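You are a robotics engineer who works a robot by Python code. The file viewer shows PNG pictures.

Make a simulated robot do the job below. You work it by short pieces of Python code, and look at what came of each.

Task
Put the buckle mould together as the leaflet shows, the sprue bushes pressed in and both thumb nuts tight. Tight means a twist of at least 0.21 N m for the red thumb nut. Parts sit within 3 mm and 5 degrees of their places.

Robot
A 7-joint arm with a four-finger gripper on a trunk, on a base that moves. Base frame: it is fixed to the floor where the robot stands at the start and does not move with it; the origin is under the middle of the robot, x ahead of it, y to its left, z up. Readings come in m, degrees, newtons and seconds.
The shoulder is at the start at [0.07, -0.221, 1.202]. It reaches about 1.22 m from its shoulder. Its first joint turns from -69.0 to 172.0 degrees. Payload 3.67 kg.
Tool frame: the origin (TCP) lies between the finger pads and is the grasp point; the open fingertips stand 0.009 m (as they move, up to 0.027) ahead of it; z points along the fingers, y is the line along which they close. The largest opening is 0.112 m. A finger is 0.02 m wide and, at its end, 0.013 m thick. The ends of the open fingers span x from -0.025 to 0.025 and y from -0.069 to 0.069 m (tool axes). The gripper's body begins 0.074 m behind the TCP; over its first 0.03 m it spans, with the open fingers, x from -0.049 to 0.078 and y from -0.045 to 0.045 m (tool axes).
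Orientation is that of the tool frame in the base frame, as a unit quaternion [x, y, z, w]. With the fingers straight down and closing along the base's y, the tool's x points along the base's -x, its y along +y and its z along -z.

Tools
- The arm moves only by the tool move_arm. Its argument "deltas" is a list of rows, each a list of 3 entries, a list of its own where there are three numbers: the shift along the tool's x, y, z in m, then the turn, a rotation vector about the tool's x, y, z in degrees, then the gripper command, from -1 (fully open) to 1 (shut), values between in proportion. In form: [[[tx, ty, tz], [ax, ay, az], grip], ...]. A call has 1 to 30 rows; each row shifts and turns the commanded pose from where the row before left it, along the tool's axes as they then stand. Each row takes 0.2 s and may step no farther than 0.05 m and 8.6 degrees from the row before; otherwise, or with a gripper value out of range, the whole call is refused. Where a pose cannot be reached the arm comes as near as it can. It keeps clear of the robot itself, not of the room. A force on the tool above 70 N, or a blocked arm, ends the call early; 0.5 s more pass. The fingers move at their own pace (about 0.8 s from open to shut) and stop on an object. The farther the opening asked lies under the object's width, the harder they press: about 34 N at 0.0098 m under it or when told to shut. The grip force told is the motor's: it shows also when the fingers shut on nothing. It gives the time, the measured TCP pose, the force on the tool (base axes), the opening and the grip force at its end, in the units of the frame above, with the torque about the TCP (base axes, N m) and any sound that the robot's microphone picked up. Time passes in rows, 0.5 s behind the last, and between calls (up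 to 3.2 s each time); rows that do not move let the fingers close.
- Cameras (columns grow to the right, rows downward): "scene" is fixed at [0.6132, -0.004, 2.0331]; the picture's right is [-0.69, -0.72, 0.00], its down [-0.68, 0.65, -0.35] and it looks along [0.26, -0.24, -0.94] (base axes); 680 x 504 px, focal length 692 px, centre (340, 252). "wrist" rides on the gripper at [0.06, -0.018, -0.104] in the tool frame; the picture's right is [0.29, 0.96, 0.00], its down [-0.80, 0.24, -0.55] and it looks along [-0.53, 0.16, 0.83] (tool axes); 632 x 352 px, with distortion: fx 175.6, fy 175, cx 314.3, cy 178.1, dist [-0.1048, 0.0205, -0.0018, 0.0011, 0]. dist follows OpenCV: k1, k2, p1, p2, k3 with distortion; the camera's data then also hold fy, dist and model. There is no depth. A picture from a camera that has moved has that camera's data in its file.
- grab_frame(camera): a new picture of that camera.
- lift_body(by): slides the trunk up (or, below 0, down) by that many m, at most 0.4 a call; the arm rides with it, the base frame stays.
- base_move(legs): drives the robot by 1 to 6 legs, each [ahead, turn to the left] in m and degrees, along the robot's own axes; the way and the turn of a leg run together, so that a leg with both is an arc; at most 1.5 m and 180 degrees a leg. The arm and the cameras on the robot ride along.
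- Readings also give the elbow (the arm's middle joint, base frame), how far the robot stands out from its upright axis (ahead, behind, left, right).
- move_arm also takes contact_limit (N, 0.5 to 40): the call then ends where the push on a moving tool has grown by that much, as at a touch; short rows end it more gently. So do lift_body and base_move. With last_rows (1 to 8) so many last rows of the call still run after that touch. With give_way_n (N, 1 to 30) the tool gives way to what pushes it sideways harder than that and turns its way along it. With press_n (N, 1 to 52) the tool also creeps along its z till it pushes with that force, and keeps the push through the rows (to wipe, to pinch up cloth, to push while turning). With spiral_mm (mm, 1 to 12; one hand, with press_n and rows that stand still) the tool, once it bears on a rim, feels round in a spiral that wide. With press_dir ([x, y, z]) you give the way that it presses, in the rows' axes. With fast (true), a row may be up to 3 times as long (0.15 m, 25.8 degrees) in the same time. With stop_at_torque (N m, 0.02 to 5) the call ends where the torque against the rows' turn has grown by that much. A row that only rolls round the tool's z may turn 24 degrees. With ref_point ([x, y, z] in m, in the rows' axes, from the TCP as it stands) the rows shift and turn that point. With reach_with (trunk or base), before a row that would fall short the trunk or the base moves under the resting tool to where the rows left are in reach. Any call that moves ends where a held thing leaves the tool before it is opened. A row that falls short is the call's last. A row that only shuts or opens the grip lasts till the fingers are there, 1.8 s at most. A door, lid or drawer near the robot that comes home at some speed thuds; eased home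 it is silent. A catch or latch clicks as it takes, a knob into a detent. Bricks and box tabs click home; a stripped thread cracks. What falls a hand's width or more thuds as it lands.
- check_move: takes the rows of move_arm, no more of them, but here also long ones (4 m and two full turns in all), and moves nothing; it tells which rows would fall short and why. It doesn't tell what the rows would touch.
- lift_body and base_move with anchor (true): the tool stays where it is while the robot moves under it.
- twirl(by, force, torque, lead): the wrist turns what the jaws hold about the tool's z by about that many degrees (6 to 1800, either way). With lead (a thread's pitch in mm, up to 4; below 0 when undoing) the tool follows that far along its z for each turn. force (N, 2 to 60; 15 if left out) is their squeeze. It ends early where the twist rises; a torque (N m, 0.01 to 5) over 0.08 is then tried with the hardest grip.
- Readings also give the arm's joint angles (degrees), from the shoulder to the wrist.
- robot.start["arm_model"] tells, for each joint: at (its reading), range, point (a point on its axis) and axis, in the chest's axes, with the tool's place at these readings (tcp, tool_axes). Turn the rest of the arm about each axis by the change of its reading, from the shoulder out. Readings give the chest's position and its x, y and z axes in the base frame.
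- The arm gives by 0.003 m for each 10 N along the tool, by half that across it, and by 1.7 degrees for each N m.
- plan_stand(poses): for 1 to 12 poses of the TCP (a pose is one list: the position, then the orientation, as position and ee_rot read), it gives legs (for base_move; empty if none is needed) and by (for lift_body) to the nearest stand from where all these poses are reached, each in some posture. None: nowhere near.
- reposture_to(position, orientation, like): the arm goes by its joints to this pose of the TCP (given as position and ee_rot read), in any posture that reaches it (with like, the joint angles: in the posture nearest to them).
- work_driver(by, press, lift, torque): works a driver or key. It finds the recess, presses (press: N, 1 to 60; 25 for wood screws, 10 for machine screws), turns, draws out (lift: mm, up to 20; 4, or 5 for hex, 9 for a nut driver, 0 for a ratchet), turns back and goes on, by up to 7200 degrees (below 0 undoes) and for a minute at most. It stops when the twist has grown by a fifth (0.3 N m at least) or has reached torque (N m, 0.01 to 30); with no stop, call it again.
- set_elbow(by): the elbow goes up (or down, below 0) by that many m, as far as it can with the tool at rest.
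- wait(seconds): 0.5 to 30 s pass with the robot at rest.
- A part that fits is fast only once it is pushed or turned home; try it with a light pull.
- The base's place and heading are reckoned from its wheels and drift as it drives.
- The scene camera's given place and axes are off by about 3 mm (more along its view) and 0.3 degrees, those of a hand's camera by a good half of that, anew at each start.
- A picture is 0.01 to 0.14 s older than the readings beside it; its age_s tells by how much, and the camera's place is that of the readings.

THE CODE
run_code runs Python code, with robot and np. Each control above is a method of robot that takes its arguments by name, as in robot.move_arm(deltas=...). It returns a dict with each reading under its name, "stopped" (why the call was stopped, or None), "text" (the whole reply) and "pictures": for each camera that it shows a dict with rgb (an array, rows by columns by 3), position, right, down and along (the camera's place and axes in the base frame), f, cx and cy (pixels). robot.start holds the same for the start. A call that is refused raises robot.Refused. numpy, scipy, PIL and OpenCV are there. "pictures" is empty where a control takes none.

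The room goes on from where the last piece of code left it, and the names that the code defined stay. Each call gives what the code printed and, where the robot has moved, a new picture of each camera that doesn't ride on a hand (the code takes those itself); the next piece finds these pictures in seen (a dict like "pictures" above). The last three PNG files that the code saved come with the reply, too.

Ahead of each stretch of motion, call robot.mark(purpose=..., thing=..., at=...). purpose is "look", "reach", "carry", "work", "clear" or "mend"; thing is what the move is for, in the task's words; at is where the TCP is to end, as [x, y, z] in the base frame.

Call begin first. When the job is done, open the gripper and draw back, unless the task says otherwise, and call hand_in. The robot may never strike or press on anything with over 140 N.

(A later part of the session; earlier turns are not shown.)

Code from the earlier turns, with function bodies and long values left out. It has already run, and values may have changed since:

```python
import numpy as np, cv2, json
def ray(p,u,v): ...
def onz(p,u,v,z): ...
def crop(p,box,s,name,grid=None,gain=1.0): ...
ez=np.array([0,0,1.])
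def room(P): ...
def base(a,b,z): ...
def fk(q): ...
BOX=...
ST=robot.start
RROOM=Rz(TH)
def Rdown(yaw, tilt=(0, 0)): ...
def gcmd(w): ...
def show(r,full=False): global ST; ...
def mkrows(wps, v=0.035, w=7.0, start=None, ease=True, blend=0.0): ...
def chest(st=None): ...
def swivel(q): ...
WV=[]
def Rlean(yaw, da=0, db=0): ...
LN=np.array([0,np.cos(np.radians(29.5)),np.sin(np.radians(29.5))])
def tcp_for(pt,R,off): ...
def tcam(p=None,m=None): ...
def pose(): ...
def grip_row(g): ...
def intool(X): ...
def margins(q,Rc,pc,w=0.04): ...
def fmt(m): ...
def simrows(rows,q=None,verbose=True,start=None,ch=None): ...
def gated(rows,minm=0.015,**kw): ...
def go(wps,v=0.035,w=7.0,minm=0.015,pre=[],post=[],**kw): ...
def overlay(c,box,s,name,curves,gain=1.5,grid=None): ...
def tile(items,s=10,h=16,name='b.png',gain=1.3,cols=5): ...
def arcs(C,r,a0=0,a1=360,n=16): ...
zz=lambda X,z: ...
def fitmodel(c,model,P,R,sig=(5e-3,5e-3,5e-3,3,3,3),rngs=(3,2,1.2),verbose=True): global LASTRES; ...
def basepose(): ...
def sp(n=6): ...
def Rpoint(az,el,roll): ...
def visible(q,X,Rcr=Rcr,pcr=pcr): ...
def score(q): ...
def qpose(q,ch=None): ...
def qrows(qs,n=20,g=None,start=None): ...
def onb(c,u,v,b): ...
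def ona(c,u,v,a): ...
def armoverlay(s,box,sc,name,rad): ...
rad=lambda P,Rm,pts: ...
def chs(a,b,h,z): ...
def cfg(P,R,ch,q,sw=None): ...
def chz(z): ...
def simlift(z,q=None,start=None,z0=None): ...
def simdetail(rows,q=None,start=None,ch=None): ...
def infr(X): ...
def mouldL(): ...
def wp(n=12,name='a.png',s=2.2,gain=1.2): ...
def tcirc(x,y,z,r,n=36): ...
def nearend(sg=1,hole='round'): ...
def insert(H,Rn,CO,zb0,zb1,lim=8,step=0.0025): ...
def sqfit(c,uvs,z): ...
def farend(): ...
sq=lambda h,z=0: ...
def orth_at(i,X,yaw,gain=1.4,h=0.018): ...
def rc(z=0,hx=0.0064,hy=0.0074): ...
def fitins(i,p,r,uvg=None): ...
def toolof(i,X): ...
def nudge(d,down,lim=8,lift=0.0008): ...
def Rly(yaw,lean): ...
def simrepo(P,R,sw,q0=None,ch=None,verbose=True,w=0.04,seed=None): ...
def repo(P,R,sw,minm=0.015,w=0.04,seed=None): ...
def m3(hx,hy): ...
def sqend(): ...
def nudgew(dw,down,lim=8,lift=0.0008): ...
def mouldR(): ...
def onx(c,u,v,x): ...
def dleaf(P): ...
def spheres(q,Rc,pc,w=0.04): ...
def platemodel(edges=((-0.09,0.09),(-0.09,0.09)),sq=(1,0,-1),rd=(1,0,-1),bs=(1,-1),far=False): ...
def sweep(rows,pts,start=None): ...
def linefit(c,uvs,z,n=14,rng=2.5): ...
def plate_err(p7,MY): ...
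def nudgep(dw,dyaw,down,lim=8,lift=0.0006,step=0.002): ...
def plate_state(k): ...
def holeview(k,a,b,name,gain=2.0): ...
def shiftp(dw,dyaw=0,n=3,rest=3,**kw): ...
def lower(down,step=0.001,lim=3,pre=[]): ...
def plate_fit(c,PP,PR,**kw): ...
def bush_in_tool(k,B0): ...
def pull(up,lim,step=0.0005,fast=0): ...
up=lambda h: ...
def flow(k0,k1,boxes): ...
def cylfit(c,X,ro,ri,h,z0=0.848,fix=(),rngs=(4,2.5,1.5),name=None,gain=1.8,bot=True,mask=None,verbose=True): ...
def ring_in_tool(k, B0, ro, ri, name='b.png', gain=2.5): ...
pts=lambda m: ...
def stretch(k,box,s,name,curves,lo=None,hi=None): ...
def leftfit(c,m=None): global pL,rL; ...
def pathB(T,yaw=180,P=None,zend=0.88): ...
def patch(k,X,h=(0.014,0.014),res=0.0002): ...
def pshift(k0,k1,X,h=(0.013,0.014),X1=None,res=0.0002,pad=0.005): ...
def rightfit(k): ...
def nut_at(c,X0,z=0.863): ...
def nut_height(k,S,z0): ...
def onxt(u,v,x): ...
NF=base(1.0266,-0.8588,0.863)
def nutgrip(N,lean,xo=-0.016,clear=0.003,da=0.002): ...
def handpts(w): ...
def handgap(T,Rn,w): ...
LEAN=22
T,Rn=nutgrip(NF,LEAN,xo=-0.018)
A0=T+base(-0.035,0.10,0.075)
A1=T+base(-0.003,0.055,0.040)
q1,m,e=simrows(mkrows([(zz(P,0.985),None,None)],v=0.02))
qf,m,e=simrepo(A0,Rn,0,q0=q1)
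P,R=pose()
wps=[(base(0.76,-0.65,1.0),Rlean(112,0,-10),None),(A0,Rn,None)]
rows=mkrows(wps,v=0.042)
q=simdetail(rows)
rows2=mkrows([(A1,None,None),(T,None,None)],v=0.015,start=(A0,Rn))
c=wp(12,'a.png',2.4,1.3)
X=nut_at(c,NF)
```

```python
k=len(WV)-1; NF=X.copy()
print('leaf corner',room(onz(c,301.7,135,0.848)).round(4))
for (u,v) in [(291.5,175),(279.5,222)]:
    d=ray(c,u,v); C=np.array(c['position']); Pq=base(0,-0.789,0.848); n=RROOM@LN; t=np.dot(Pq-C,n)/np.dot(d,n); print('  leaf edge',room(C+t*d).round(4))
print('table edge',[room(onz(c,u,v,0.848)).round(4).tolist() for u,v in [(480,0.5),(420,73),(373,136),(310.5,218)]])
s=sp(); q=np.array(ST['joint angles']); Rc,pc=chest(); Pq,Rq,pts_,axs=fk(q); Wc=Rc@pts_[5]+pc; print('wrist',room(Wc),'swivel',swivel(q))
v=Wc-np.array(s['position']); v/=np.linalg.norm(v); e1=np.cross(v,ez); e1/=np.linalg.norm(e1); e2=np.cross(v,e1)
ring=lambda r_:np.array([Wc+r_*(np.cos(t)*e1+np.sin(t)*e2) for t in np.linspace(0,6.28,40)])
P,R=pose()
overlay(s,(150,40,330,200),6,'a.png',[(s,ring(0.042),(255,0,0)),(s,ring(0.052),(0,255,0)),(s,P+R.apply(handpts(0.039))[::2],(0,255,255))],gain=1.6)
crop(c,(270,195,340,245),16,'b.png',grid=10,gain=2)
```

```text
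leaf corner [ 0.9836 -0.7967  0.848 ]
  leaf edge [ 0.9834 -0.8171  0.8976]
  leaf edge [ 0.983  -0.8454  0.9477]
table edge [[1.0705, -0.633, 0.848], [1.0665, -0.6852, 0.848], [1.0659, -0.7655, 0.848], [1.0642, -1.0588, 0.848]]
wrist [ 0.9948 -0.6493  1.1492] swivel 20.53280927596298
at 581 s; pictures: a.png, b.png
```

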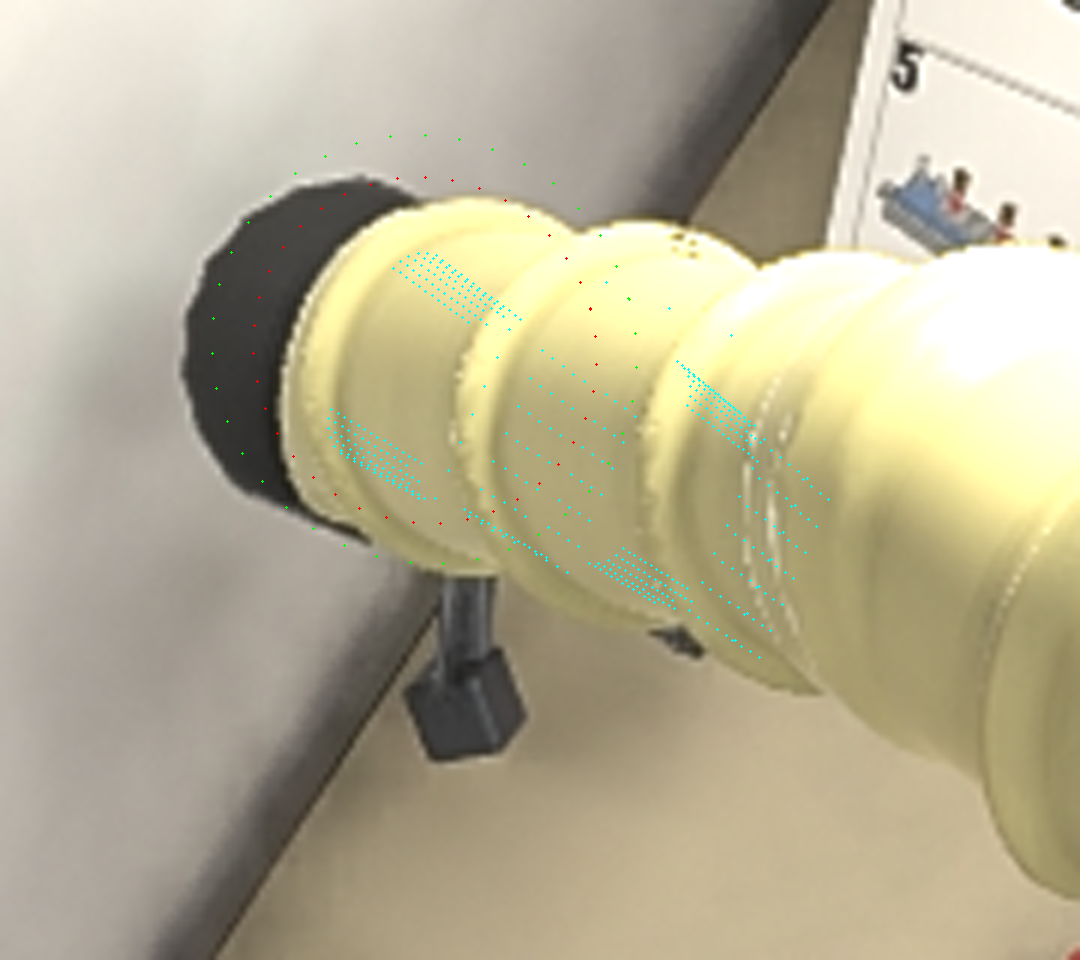

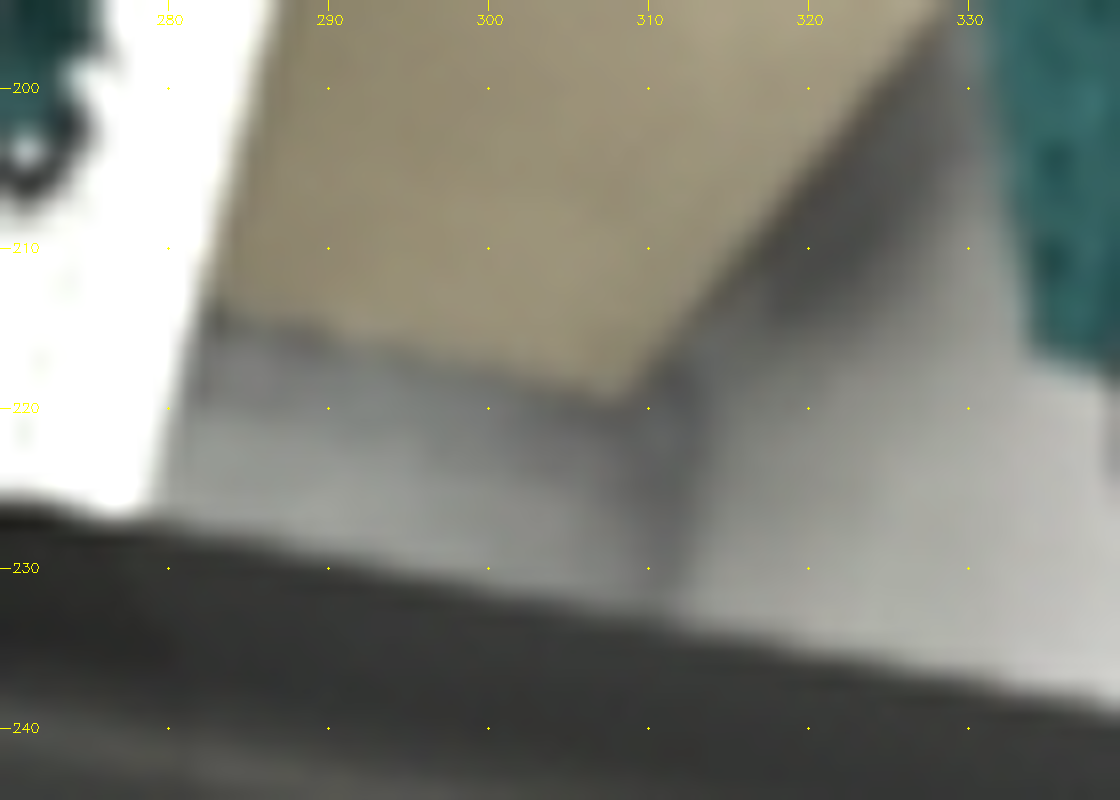

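```python
for (u,v) in [(311.5,224),(311,231)]:
    d=room(ray(c,u,v)); C=room(c['position']); t=(-1.086-C[1])/d[1]; print('wall corner',(C+t*d).round(4))
print('table corner',room(onz(c,308.3,220,0.848)))
T,Rn=nutgrip(NF,LEAN,xo=-0.018,da=0.0012); print(room(T).round(4),handgap(T,Rn,0.037))
zt=Rn.apply([0,0,1]); A2=T-0.026*zt+base(-0.0005,0.006,0); A1=T+base(-0.004,0.058,0.045)
rows=mkrows([(A1,Rn,gcmd(0.036)),(A2,None,None)],v=[0.02,0.012]); simdetail(rows)
for X_ in (A1,0.5*(A1+A2),A2): print(handgap(X_,Rn,0.037))
```

```text
wall corner [ 1.0748 -1.086   0.8532]
wall corner [ 1.0759 -1.086   0.8724]
table corner [ 1.0626 -1.0756  0.848 ]
[ 1.0274 -0.8339  0.8685] leaf 5.9 wall 10.6
[ 0.999 -0.741  0.938] [129.  -4.  30.  88. -59. -44.  90.] sw 21 wr [ 1.   -0.66  1.14] el [ 0.65 -0.51  1.44] wallL 38 leaf 52
[ 1.009 -0.755  0.928] [127.  -4.  30.  85. -59. -45.  89.] sw 21 wr [ 1.01 -0.67  1.13] el [ 0.66 -0.52  1.42] wallL 29 leaf 35
[ 1.019 -0.769  0.918] [125.  -4.  30.  82. -59. -45.  88.] sw 22 wr [ 1.02 -0.69  1.12] el [ 0.66 -0.52  1.41] wallL 19 leaf 19
[ 1.024 -0.781  0.911] [123.  -4.  30.  79. -58. -46.  87.] sw 23 wr [ 1.02 -0.7   1.12] el [ 0.67 -0.53  1.39] wallL 14 leaf 11
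[ 1.025 -0.792  0.906] [122.  -4.  30.  78. -58. -46.  86.] sw 23 wr [ 1.02 -0.71  1.11] el [ 0.67 -0.54  1.39] wallL 13 leaf 8
[ 1.026 -0.803  0.9  ] [121.  -4.  30.  76. -58. -46.  85.] sw 23 wr [ 1.03 -0.72  1.11] el [ 0.67 -0.54  1.38] wallL 12 leaf 11
[ 1.026 -0.813  0.895] [120.  -4.  30.  74. -58. -47.  83.] sw 24 wr [ 1.03 -0.73  1.1 ] el [ 0.67 -0.55  1.37] wallL 12 leaf 6
[ 1.027 -0.818  0.893] [119.  -4.  30.  73. -58. -47.  83.] sw 24 wr [ 1.03 -0.74  1.1 ] el [ 0.67 -0.55  1.36] wallL 11 leaf 3
leaf 9.8 wall 14.6
leaf 7.6 wall 12.9
leaf 5.4 wall 11.1
at 581 s; pictures: none, as the robot has not moved
```

```python
BOX['wallL']=(1.0795,2,-2,2,0,3)
r=gated(rows,minm=0.002,contact_limit=4)
c=wp(12,'a.png',2.4,1.3)
X=nut_at(c,NF); P,R=pose(); print(handgap(P,R,0.037))
tile([(len(WV)-1,X)],s=10,h=36,name='b.png',cols=1,gain=2)
```

```text
sim 8 rows q [119.  -4.  30.  73. -58. -47.  83.] sw 24 err 0.000 dq 3 | wallL 8 leaf 3 | elbow [ 0.67 -0.55  1.36]
t 585.5 stop: None | room [ 1.0256 -0.82    0.8924] yaw 89.8 z [ 0.001 -0.371 -0.929] F [ 0.9 -0.1 -0.1] T [-0.03  0.03 -0.01] w 0.0354 ff 0.1
   q [119.4, -4.1, 29.3, 73.4, -57.5, -46.3, 82.7] elbow [ 0.671 -0.546  1.362] chest z 1.1377
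   > joints allow a turn about the tool's z of: [110.0, -260.0]
   > stops so far: 6, the hardest at 111 N
view 141
nut [ 1.0272 -0.8596  0.863 ] r 0.0038 in tool [-0.027   0.0008  0.0419]
leaf 5.0 wall 11.3
at 586 s; pictures: scene, a.png, b.png
```

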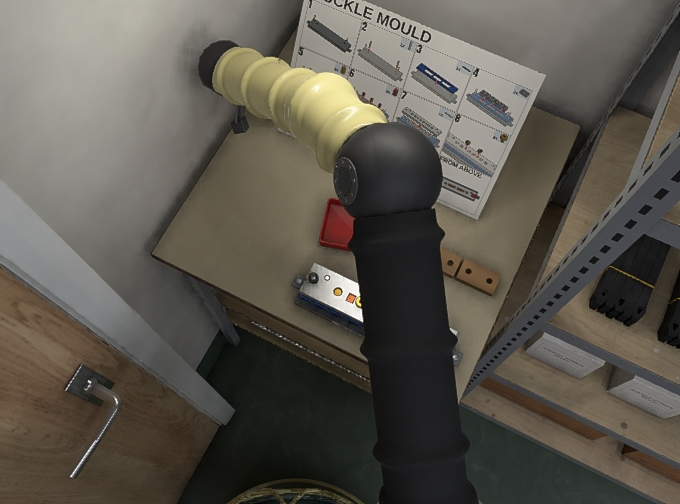

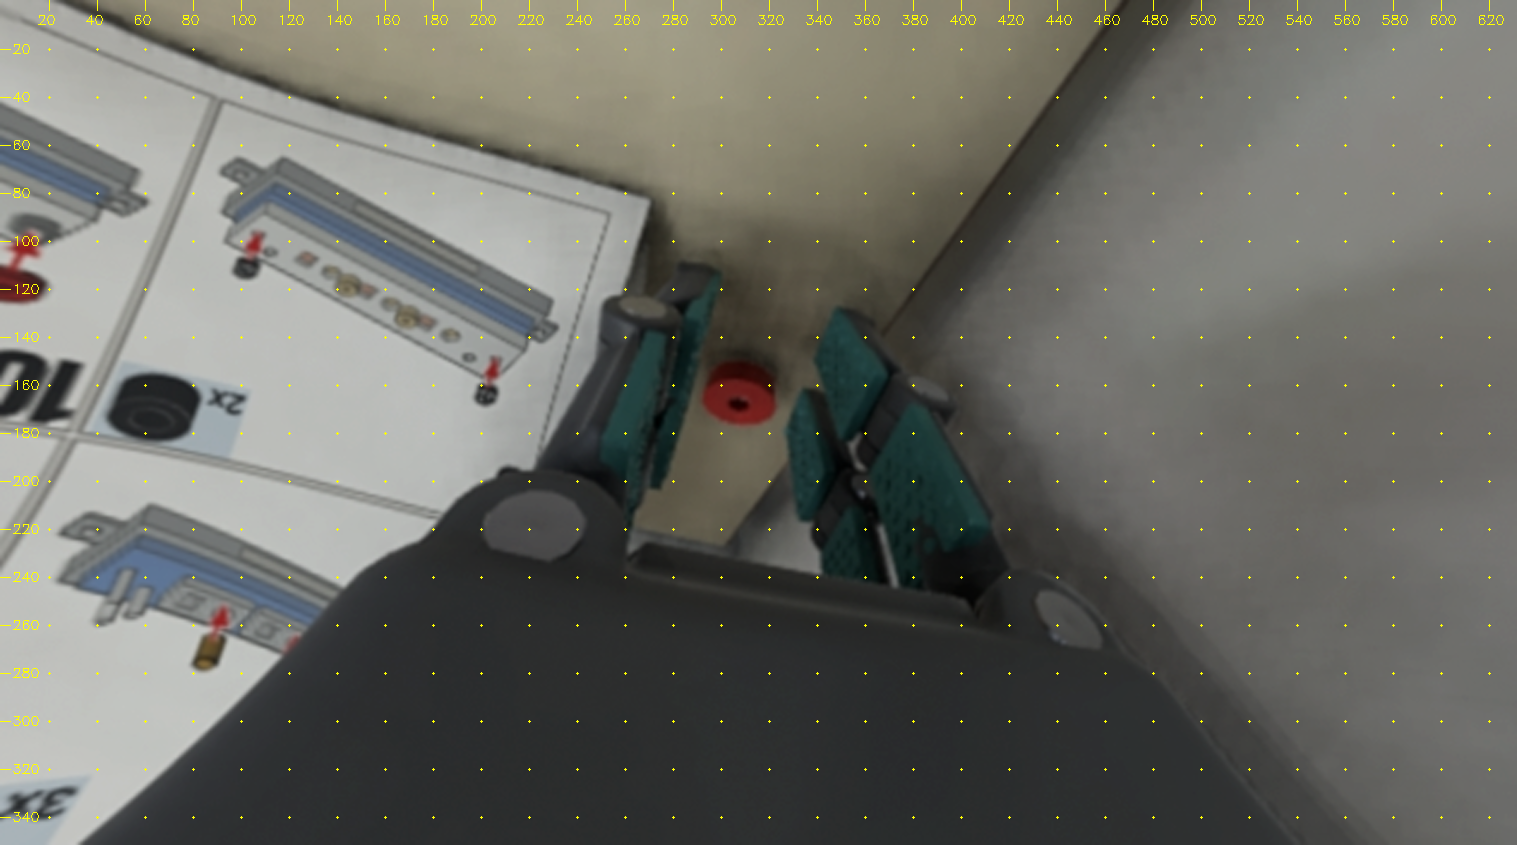

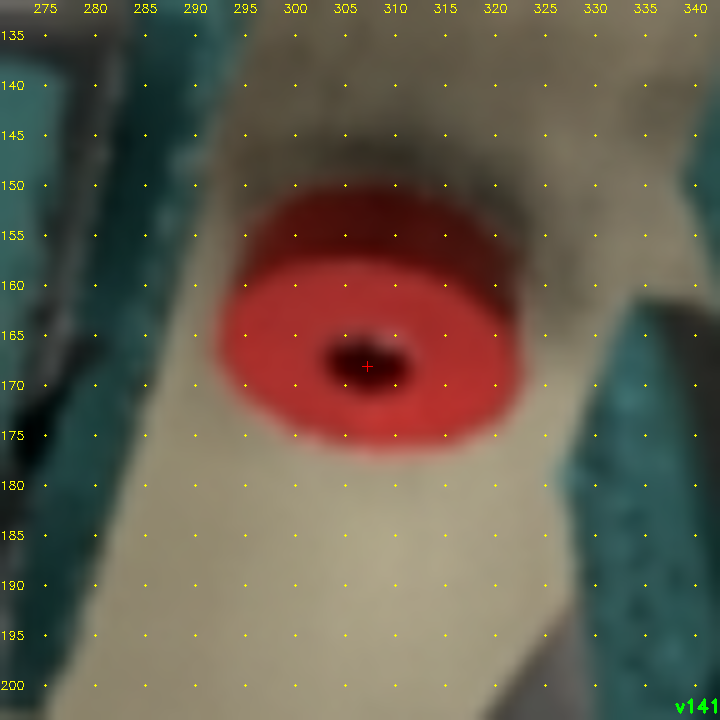

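```python
X2,sz=cylfit(c,X,0.0146,0.004,0.015,name='b.png',gain=2,rngs=(2,1.5,1.2))
X3,sz=cylfit(c,X,0.0146,0.004,0.015,fix=(4,),rngs=(2,1.5,1.2))
NF=X3.copy(); P,R=pose()
T,Rn=nutgrip(NF,LEAN,xo=-0.018,da=0.0004,clear=0.003); print(room(T).round(4),handgap(T,Rn,0.036))
r=go([(T,Rn,None)],v=0.007,minm=0.001,contact_limit=4)
c=wp(12,'a.png',2.4,1.3)
X3,sz=cylfit(c,NF,0.0146,0.004,0.015,fix=(4,),rngs=(2,1.5,1.2),name='c.png',gain=2); print(intool(X3))
```

```text
[ 1.0271 -0.8581  0.864 ] ro 0.0143 ri 0.0037 h 0.0160 n 66 med 0.20
[ 1.0272 -0.8592  0.863 ] ro 0.0145 ri 0.0038 h 0.0150 n 64 med 0.23
[ 1.0276 -0.8335  0.8685] leaf 6.6 wall 10.4
sim 5 rows q [117.  -4.  29.  71. -58. -46.  82.] sw 24 err 0.000 dq 1 | wallL 7 leaf 2 | elbow [ 0.68 -0.55  1.34]
t 586.8 stop: stopped in row 3: the force on the tool changed by as much as was asked; the commanded pose now lies on the row's line, as far along as the tool got | room [ 1.0273 -0.8231  0.884 ] yaw 89.8 z [ 0.001 -0.371 -0.929] F [-0.4  1.2  2. ] T [0.09 0.   0.  ] w 0.0354 ff 0.1
   q [118.3, -3.9, 29.6, 72.6, -58.4, -46.5, 82.8] elbow [ 0.675 -0.551  1.358] chest z 1.1384
   > joints allow a turn about the tool's z of: [110.0, -260.0]
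   > stops so far: 6, the hardest at 111 N
   > stopped in row 3: the force on the tool changed by as much as was asked; the commanded pose now lies on the row's line, as far along as the tool got
view 142
[ 1.027  -0.8589  0.863 ] ro 0.0144 ri 0.0038 h 0.0150 n 64 med 0.21
[-0.026   0.0001  0.0331]
at 587 s; pictures: scene, b.png, a.png, c.png
```

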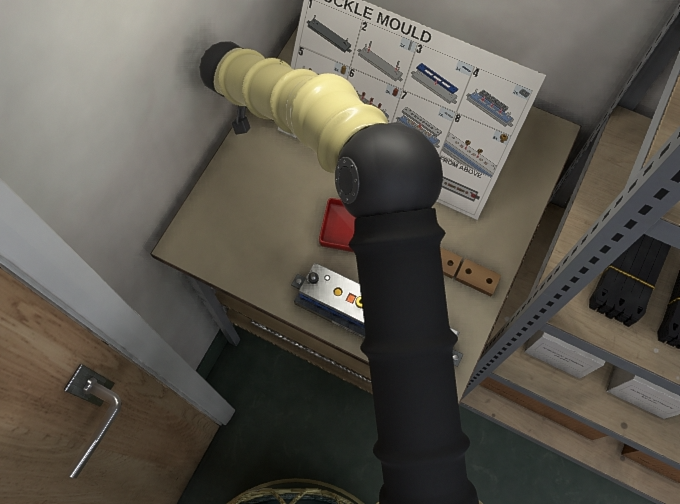

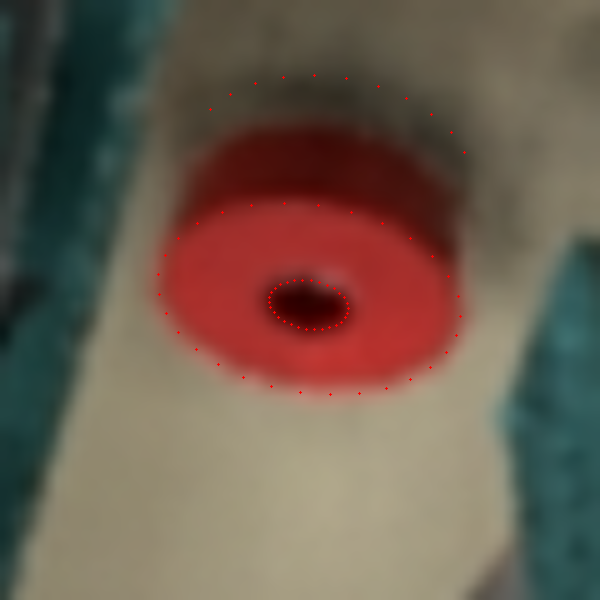

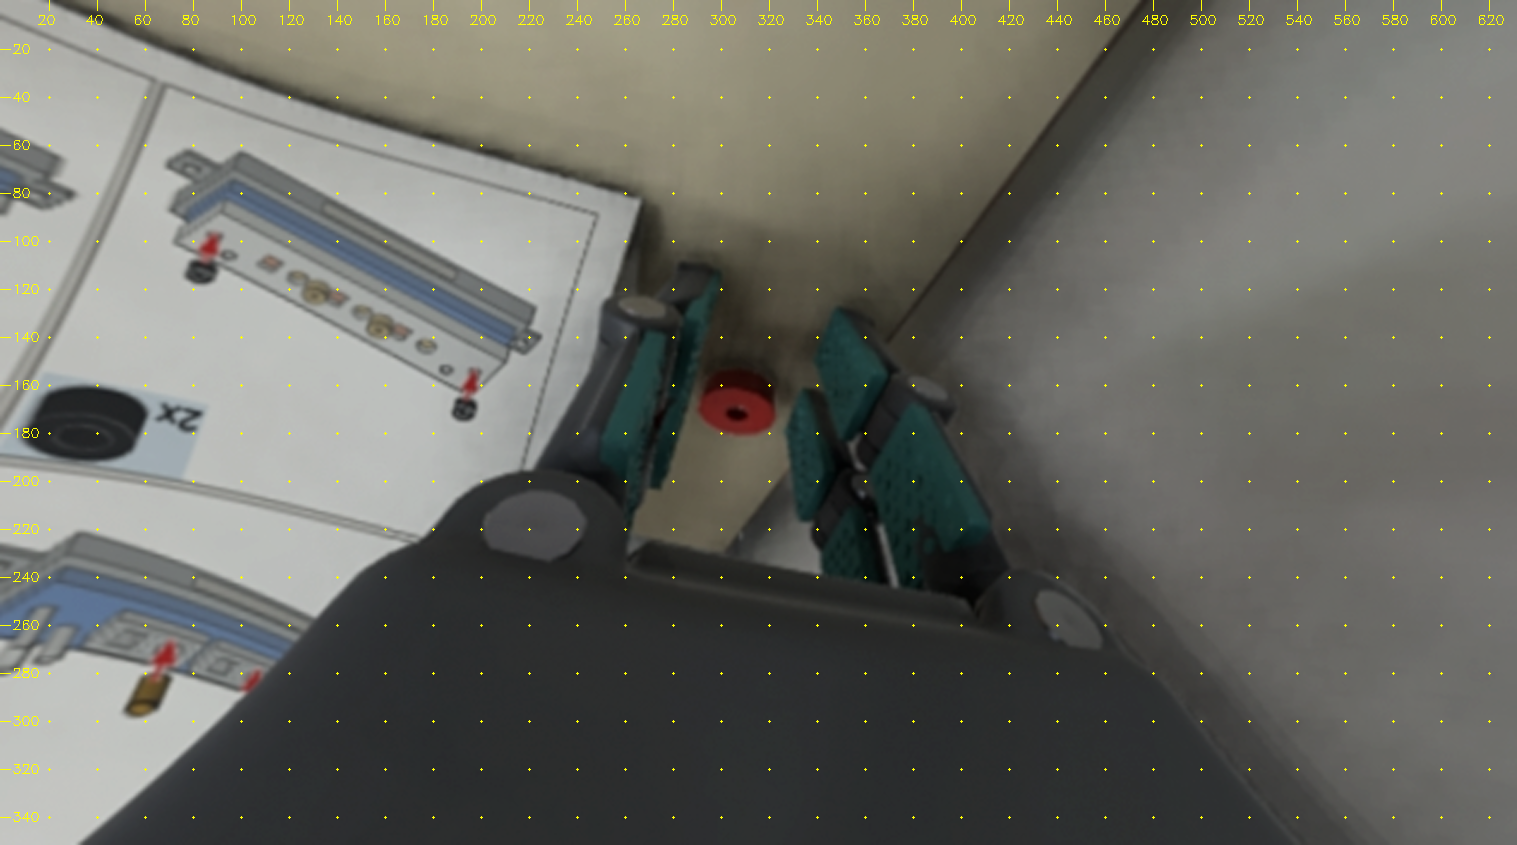

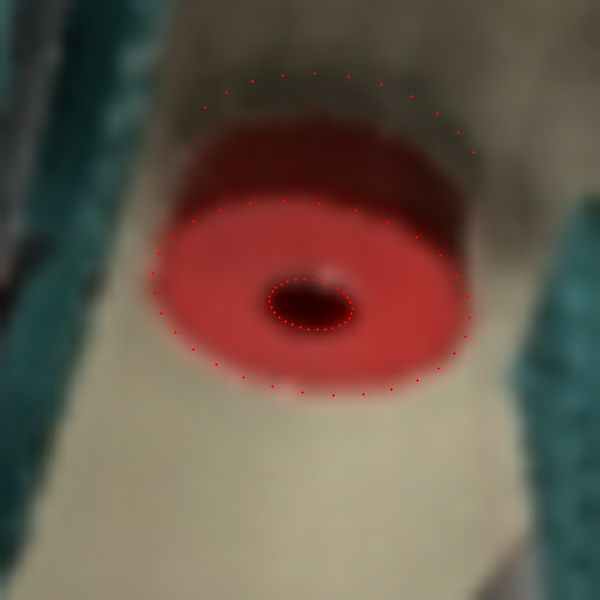

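```python
r=show(robot.wait(seconds=1.0))
P,R=pose(); print(handgap(P,R,0.036))
Q=(P+R.apply(handpts(0.036)))@RROOM; j=dleaf(Q).argmin(); print('nearest hand point',handpts(0.036)[j],Q[j])
s2=sp(); g0=s['flt'].mean(-1).astype(np.float32); g1=s2['flt'].mean(-1).astype(np.float32)
for nm,(x0,y0,x1,y1) in {'leaf top':(300,0,400,60),'leaf right':(450,60,550,200)}.items():
    Wm=np.array([[1,0,x0],[0,1,y0]],np.float32); cc,Wm=cv2.findTransformECC(g0[y0:y1,x0:x1],g1,Wm,cv2.MOTION_TRANSLATION,(3,100,1e-6),None,1); print(nm,(Wm[:,2]-[x0,y0]).round(2))
crop(s2,(170,20,340,170),7,'a.png',grid=20,gain=1.4)
q=np.array(ST['joint angles']); Rc,pc=chest(); print(fmt(margins(q,RROOM.T@Rc,room(pc),0.036)))
```

```text
t 587.8 stop: None | room [ 1.0271 -0.8234  0.884 ] yaw 89.8 z [ 0.001 -0.371 -0.929] F [0.  0.3 0.9] T [ 0.05 -0.01  0.01] w 0.0354 ff 0.0
   q [118.2, -3.9, 29.6, 72.6, -58.4, -46.5, 82.8] elbow [ 0.675 -0.551  1.358] chest z 1.1385
   > mean force: [0.04, 0.67, 0.78]
   > stops so far: 6, the hardest at 111 N
leaf 6.0 wall 10.9
nearest hand point [-0.026 -0.036 -0.035] [ 0.991  -0.8345  0.9261]
leaf top [ 0. -0.]
leaf right [-0.02 -0.02]
wallL 7 leaf 2
at 588 s; pictures: scene, a.png
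```

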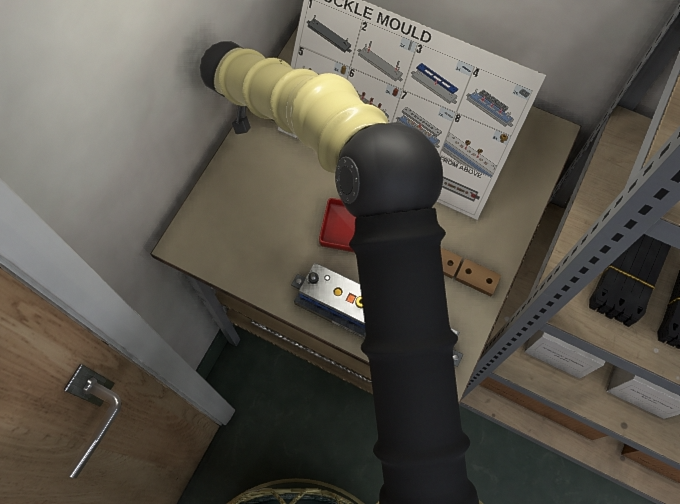

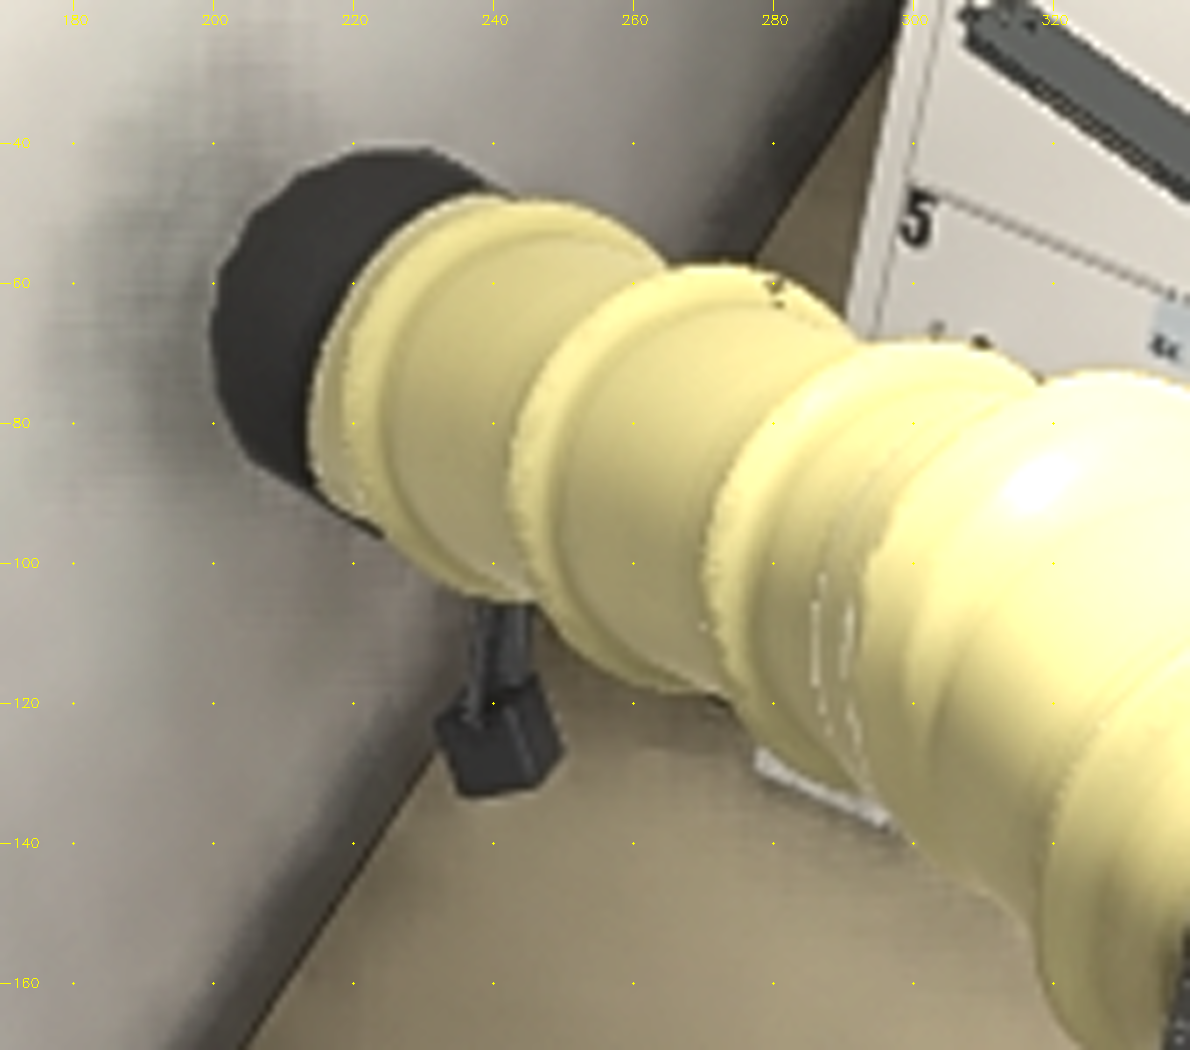

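```python
P,R=pose(); print('front tip',room(P+R.apply([0.025,0,0.029])).round(4))
TIPZ=(P+R.apply([0.025,0,0.029]))[2]
def nutgrip2(N,lean,d=0.003,clear=0.0028,da=0.0004):
    Rn=Rlean(90,0,-lean); low=Rn.apply([0.025,0,0.029]); tip=zz(N+base(da,d,0),TIPZ+clear); return tip-low,Rn
def consgap(T,Rn):
    G=np.array([[x,y,z] for x in (-0.049,-0.03) for y in (-0.045,-0.04) for z in np.arange(-0.104,-0.073,0.005)]); return 'worst-case box %.1f'%(dleaf((T+Rn.apply(G))@RROOM).min()*1e3)
q0=np.array(ST['joint angles'])
for lean in (28,32,35,38):
    T,Rn=nutgrip2(NF,lean); print(lean,room(T).round(4),'nut in tool',Rn.inv().apply(NF-T).round(4),handgap(T,Rn,0.036),consgap(T,Rn),'cam z',(T+Rn.apply([0.09,0,-0.104]))[2].round(3))
    rows=mkrows([(0.5*(P+T)+0.006*ez,Rlean(90,0,-(lean+0.3*22)/1.3),None),(T,Rn,None)],v=0.008,w=2.5); simrows(rows)
```

```text
front tip [ 1.0272 -0.811   0.8478]
28 [ 1.0276 -0.8647  0.8879] nut in tool [ 0.0165 -0.0004  0.0195] leaf 6.6 wall 10.4 worst-case box 0.0 cam z 0.938
sim 7 rows q [117.  -6.  26.  69. -62. -44.  85.] sw 21 err 0.000 dq 1 | wallL 7 leaf -2 | elbow [ 0.69 -0.55  1.35]
32 [ 1.0276 -0.8621  0.8884] nut in tool [ 0.0159 -0.0004  0.0201] leaf 6.6 wall 10.4 worst-case box 0.0 cam z 0.929
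sim 7 rows q [119.  -8.  23.  72. -65. -41.  90.] sw 16 err 0.000 dq 2 | wallL 7 leaf 3 | elbow [ 0.7  -0.53  1.36]
35 [ 1.0276 -0.8601  0.8887] nut in tool [ 0.0154 -0.0004  0.0206] leaf 6.6 wall 10.4 worst-case box 3.9 cam z 0.922
sim 8 rows q [120. -10.  21.  73. -67. -39.  95.] sw 13 err 0.000 dq 2 | wallL 7 leaf 3 | elbow [ 0.71 -0.52  1.36]
38 [ 1.0276 -0.8581  0.8888] nut in tool [ 0.015  -0.0004  0.0211] leaf 6.6 wall 10.4 worst-case box 9.6 cam z 0.915
sim 9 rows q [121. -12.  18.  75. -70. -37. 100.] sw 9 err 0.000 dq 3 | wallL 7 leaf 3 | elbow [ 0.73 -0.5   1.37]
at 588 s; pictures: none, as the robot has not moved
```

```python
LEAN=36; P,R=pose()
T,Rn=nutgrip2(NF,LEAN,d=0.003,clear=0.003)
tip0=P+R.apply([0.025,0,0.029]); tip1=T+Rn.apply([0.025,0,0.029])
def bytip(tip,lean): Rr_=Rlean(90,0,-lean); return tip-Rr_.apply([0.025,0,0.029]),Rr_,None
wps=[bytip(tip0+0.1*(tip1-tip0)+0.006*ez,26),bytip(tip0+0.45*(tip1-tip0)+0.008*ez,35),bytip(tip0+0.9*(tip1-tip0)+0.005*ez,36),(T,Rn,None)]
for w_ in wps: print(room(w_[0]).round(4),handgap(w_[0],w_[1],0.036),consgap(w_[0],w_[1]))
robot.mark(purpose='mend',thing='thumb nut',at=[float(x) for x in T])
r=go(wps,v=0.008,w=2.5,minm=0.001,contact_limit=4)
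c=wp(12,'a.png',2.4,1.3)
X3,sz=cylfit(c,NF,0.0146,0.004,0.015,fix=(4,),rngs=(2,1.5,1.2),name='c.png',gain=2,bot=False); print(intool(X3))
P,R=pose(); print('front tip',room(P+R.apply([0.025,0,0.029])).round(4))
```

```text
[ 1.0273 -0.8253  0.8911] leaf 6.3 wall 10.7 worst-case box 22.9
[ 1.0274 -0.8352  0.8952] leaf 6.4 wall 10.6 worst-case box 28.8
[ 1.0276 -0.8549  0.8936] leaf 6.6 wall 10.4 worst-case box 12.2
[ 1.0276 -0.8594  0.8889] leaf 6.6 wall 10.4 worst-case box 5.9
sim 10 rows q [120. -11.  20.  74. -68. -38.  96.] sw 12 err 0.000 dq 3 | wallL 7 leaf 3 | elbow [ 0.72 -0.51  1.37]
t 590.4 stop: None | room [ 1.0263 -0.8594  0.8895] yaw 90.1 z [ 0.002 -0.59  -0.808] F [-0.2 -0.3  1.1] T [ 0.02  0.   -0.02] w 0.0354 ff 0.0
   q [120.6, -11.2, 19.3, 74.1, -67.7, -38.1, 96.2] elbow [ 0.717 -0.511  1.368] chest z 1.1385
   > joints allow a turn about the tool's z of: [80.0, -270.0]
   > stops so far: 6, the hardest at 111 N
view 143
[ 1.0265 -0.8602  0.863 ] ro 0.0143 ri 0.0040 h 0.0150 n 58 med 0.22
[ 0.0141 -0.0001  0.0221]
front tip [ 1.0266 -0.8556  0.851 ]
at 590 s; pictures: scene, a.png, c.png
```

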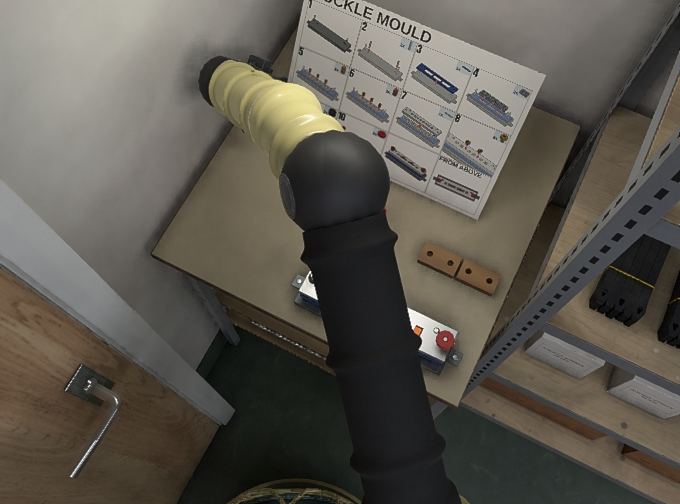

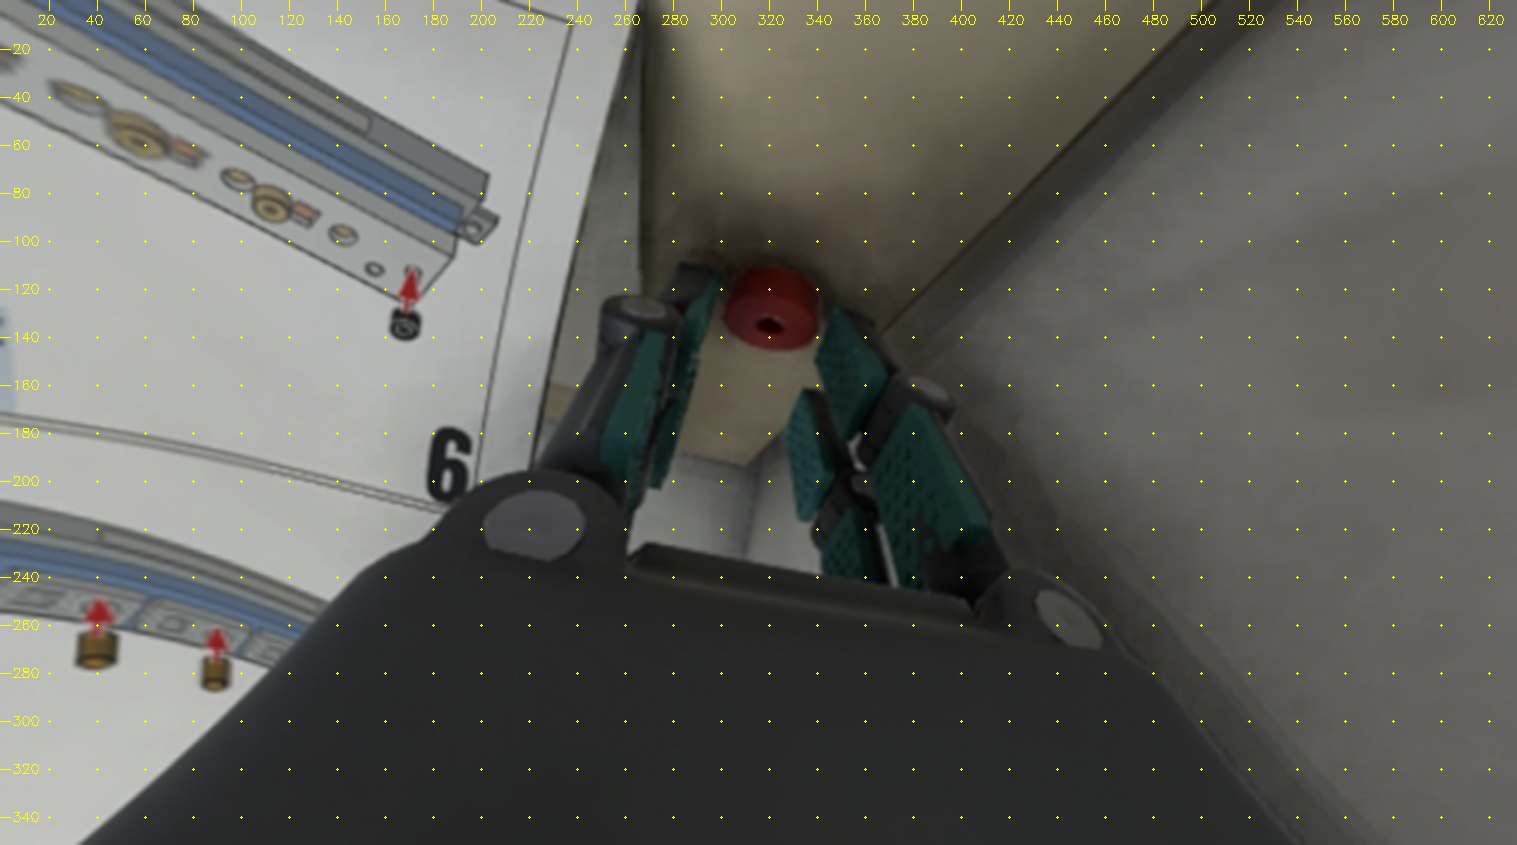

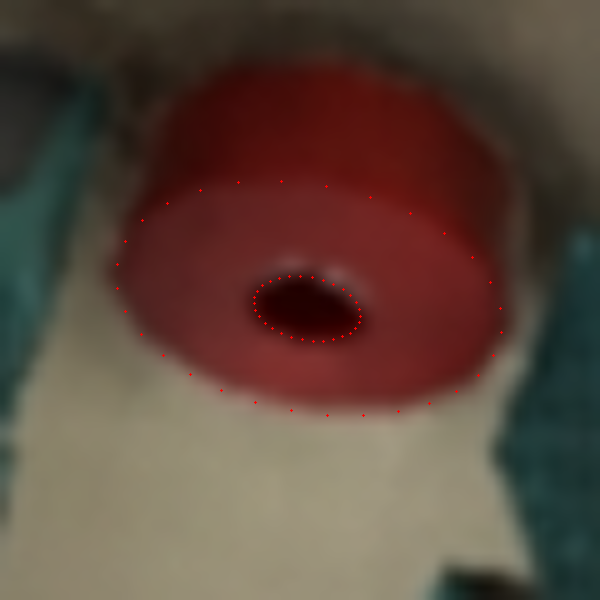

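```python
P,R=pose(); d=R.inv().apply(base(0,-0.0012,0))
robot.mark(purpose='reach',thing='thumb nut',at=[float(x) for x in P+base(0,-0.0012,0)])
rows=[[[float(x) for x in d],[0,0,0],gcmd(0.032)],grip_row(gcmd(0.027)),grip_row(gcmd(0.0215))]
r=gated(rows,minm=0.001,contact_limit=10)
c=wp(12,'a.png',2.4,1.3); k=len(WV)-1; P,R=pose()
def nutmodel(full=False):
    m=arcs([0,0,0],0.0143,n=30)+arcs([0,0,0],0.0040,n=16)
    return m
X3,sz=cylfit(c,NF,0.0146,0.004,0.015,fix=(4,),rngs=(2,1.5,1.2),name='c.png',gain=2,bot=False); print(intool(X3))
kg=k; NT=intool(X3); RT=R.inv()*Rdown(90); print(np.degrees(RT.as_rotvec()))
```

```text
sim 3 rows q [121. -11.  19.  74. -68. -38.  96.] sw 11 err 0.000 dq 0 | wallL 8 leaf 6 | elbow [ 0.72 -0.51  1.37]
t 592.4 stop: None | room [ 1.0269 -0.8596  0.8895] yaw 89.9 z [ 0.001 -0.59  -0.808] F [ 1.  -1.2  2.7] T [-0.05 -0.    0.01] w 0.0278 ff 19.0
   q [120.5, -11.2, 19.2, 74.0, -67.7, -38.0, 96.2] elbow [ 0.721 -0.511  1.369] chest z 1.1385
   > mean force: [0.04, -0.09, 1.28]
   > joints allow a turn about the tool's z of: [80.0, -270.0]
   > stops so far: 6, the hardest at 111 N
view 144
[ 1.0282 -0.8624  0.863 ] ro 0.0142 ri 0.0042 h 0.0150 n 58 med 0.17
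[0.013  0.0004 0.0231]
[ 0.0057 36.1213 -0.0005]
at 592 s; pictures: scene, a.png, c.png
```

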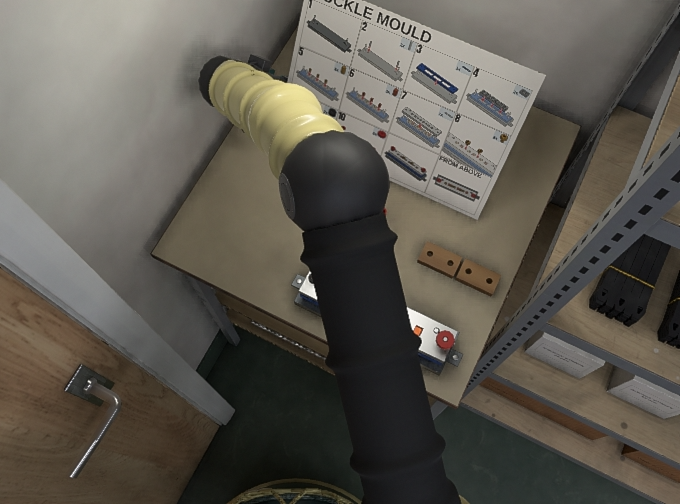

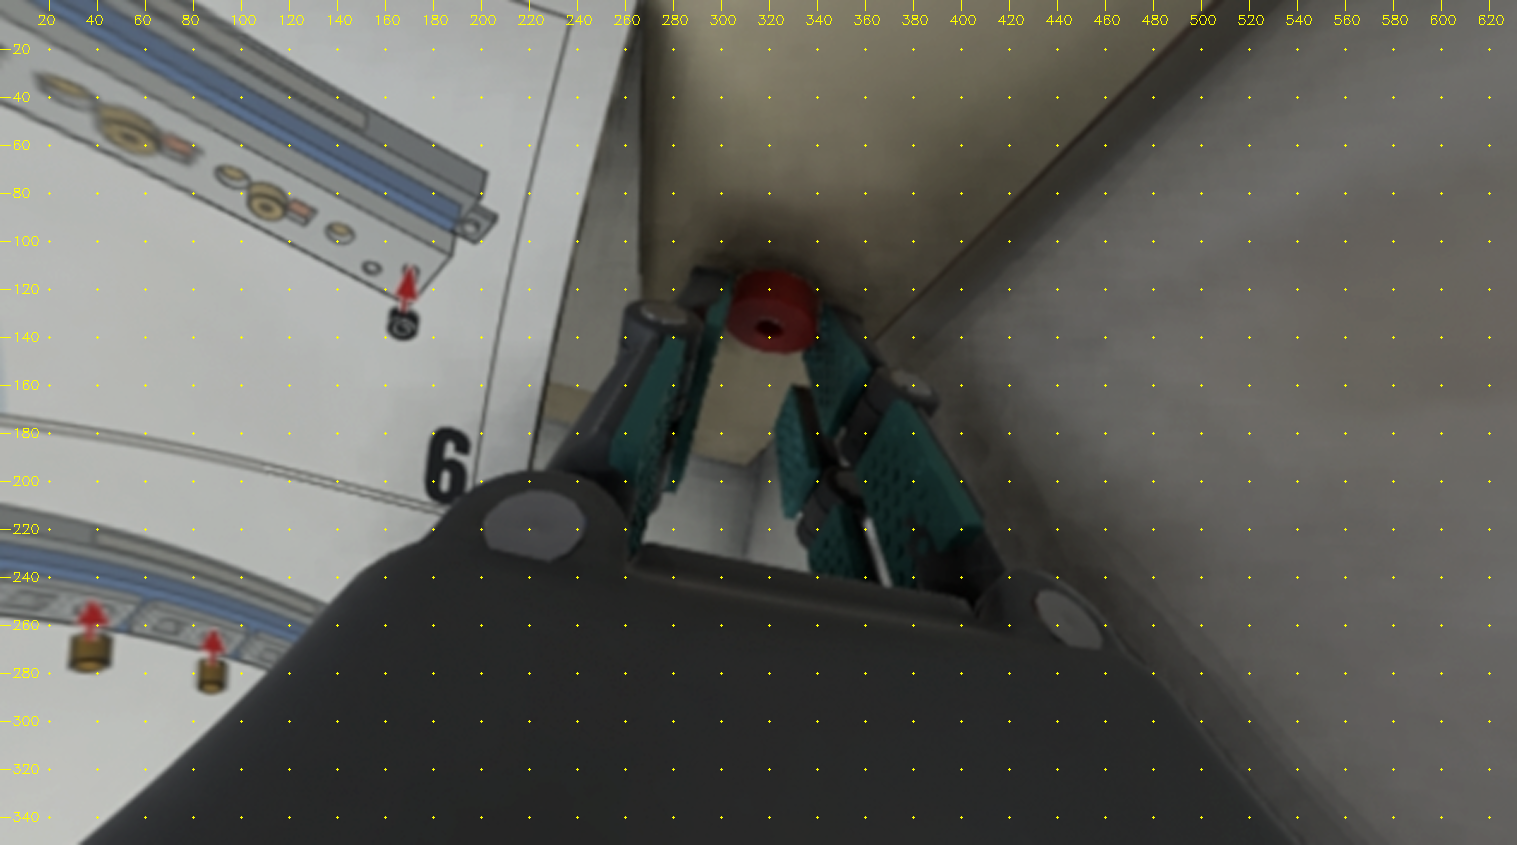

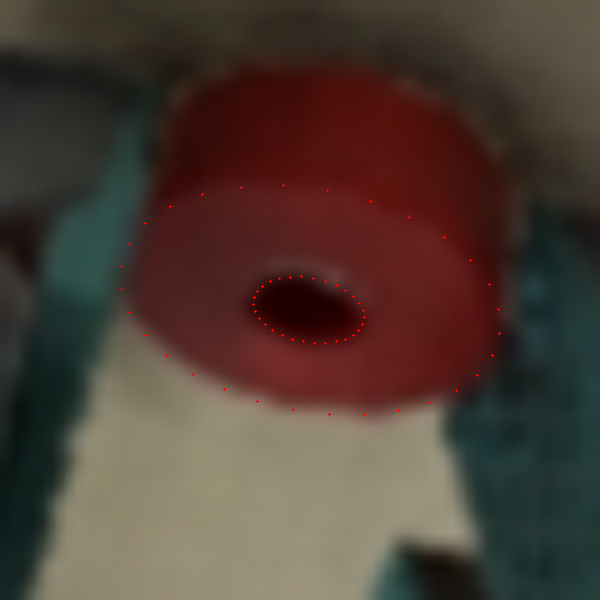

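```python
P,R=pose()
SLn=base(0.7735,-0.5353,0.9063)
robot.mark(purpose='carry',thing='thumb nut',at=[float(x) for x in zz(SLn,0.96)])
r=go([(P+base(0,0.004,0.008),None,None),(P+base(-0.001,0.05,0.035),None,None),(P+base(-0.012,0.085,0.06),None,None)],v=[0.008,0.015,0.02],minm=0.001,contact_limit=6)
c=wp(12,'a.png',2.0,1.3); k=len(WV)-1
nm_=nutmodel(); a_,b_=fitmodel(tcam(WV[kg]),nm_,NT,RT,sig=(1e-3,1e-3,1e-5,2,3,0.01),rngs=(2,1.5,1.2)); a2,b2=fitmodel(tcam(WV[k]),nm_,NT,RT,sig=(1e-3,1e-3,1e-5,2,3,0.01),rngs=(2,1.5,1.2))
P,R=pose()
for yaw in (90,135,180):
    Rn=Rdown(yaw)*RT.inv(); H=tcp_for(zz(SLn,0.958),Rn,NT)
    rows=mkrows([(zz(0.4*P+0.6*H,1.01),Rdown(90+(yaw-90)*0.7)*RT.inv(),None),(H+0.012*ez,Rn,None),(H,None,None)],v=0.04); print(yaw); q,m,e=simrows(rows)
    Hv=zz(SLn,0.954); rows2=mkrows([(Hv,Rdown(yaw),None)],v=0.01,w=5,start=(H,Rn)); simrows(rows2,q=q,start=(H,Rn))
    print(robot.check_move(deltas=rows+rows2)['text'][:200])
```

```text
sim 8 rows q [132. -13.  22.  87. -67. -38. 103.] sw 8 err 0.000 dq 3 | wallL 7 leaf 10 | elbow [ 0.71 -0.45  1.45]
t 597.0 stop: None | room [ 1.0145 -0.7769  0.9479] yaw 89.9 z [-0.    -0.588 -0.809] F [0.2 0.  0.5] T [ 0.02 -0.01  0.  ] w 0.0278 ff 19.7
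   q [131.5, -12.9, 22.0, 87.1, -67.5, -37.8, 102.6] elbow [ 0.708 -0.452  1.446] chest z 1.1379
   > joints allow a turn about the tool's z of: [40.0, -280.0]
   > stops so far: 6, the hardest at 111 N
view 145
fit d mm [ 0.14 -0.04  0.  ] deg [-1.62  0.79  0.  ] n 44 / 46 med px 0.19
fit d mm [0.43 0.08 0.  ] deg [-0.68 -0.31 -0.  ] n 46 / 46 med px 0.21
90
sim 11 rows q [165. -23.  22. 137. -93. -15. 147.] sw -15 err 0.000 dq 7 | wallL 33 leaf 42 | elbow [ 0.68 -0.2   1.59]
sim 9 rows q [143.  17.  32. 125. -52. -41.  89.] sw 31 err 0.000 dq 13 | rack 27 | elbow [ 0.44 -0.5   1.52]
every row is in reach
135
sim 11 rows q [ 153.   14.   25.  143. -138.  -27.  127.] sw 23 err 0.000 dq 14 | wallL 35 leaf 41 | elbow [ 0.43 -0.44  1.58]
sim 9 rows q [ 157.  -23.    6.  125. -145.   33.  146.] sw -18 err 0.000 dq 11 |  | elbow [ 0.7  -0.26  1.56]
every row is in reach
180
sim 15 rows q [ 151.   25.   19.  136. -148.    3.   86.] sw 30 err 0.000 dq 14 | rack 25 wallL 30 leaf 36 | elbow [ 0.35 -0.48  1.54]
sim 9 rows q [ 157.  -21.    7.  125. -149.   32.  105.] sw -16 err 0.000 dq 6 | rack 41 | elbow [ 0.68 -0.27  1.57]
every row is in reach
at 597 s; pictures: scene, a.png
```

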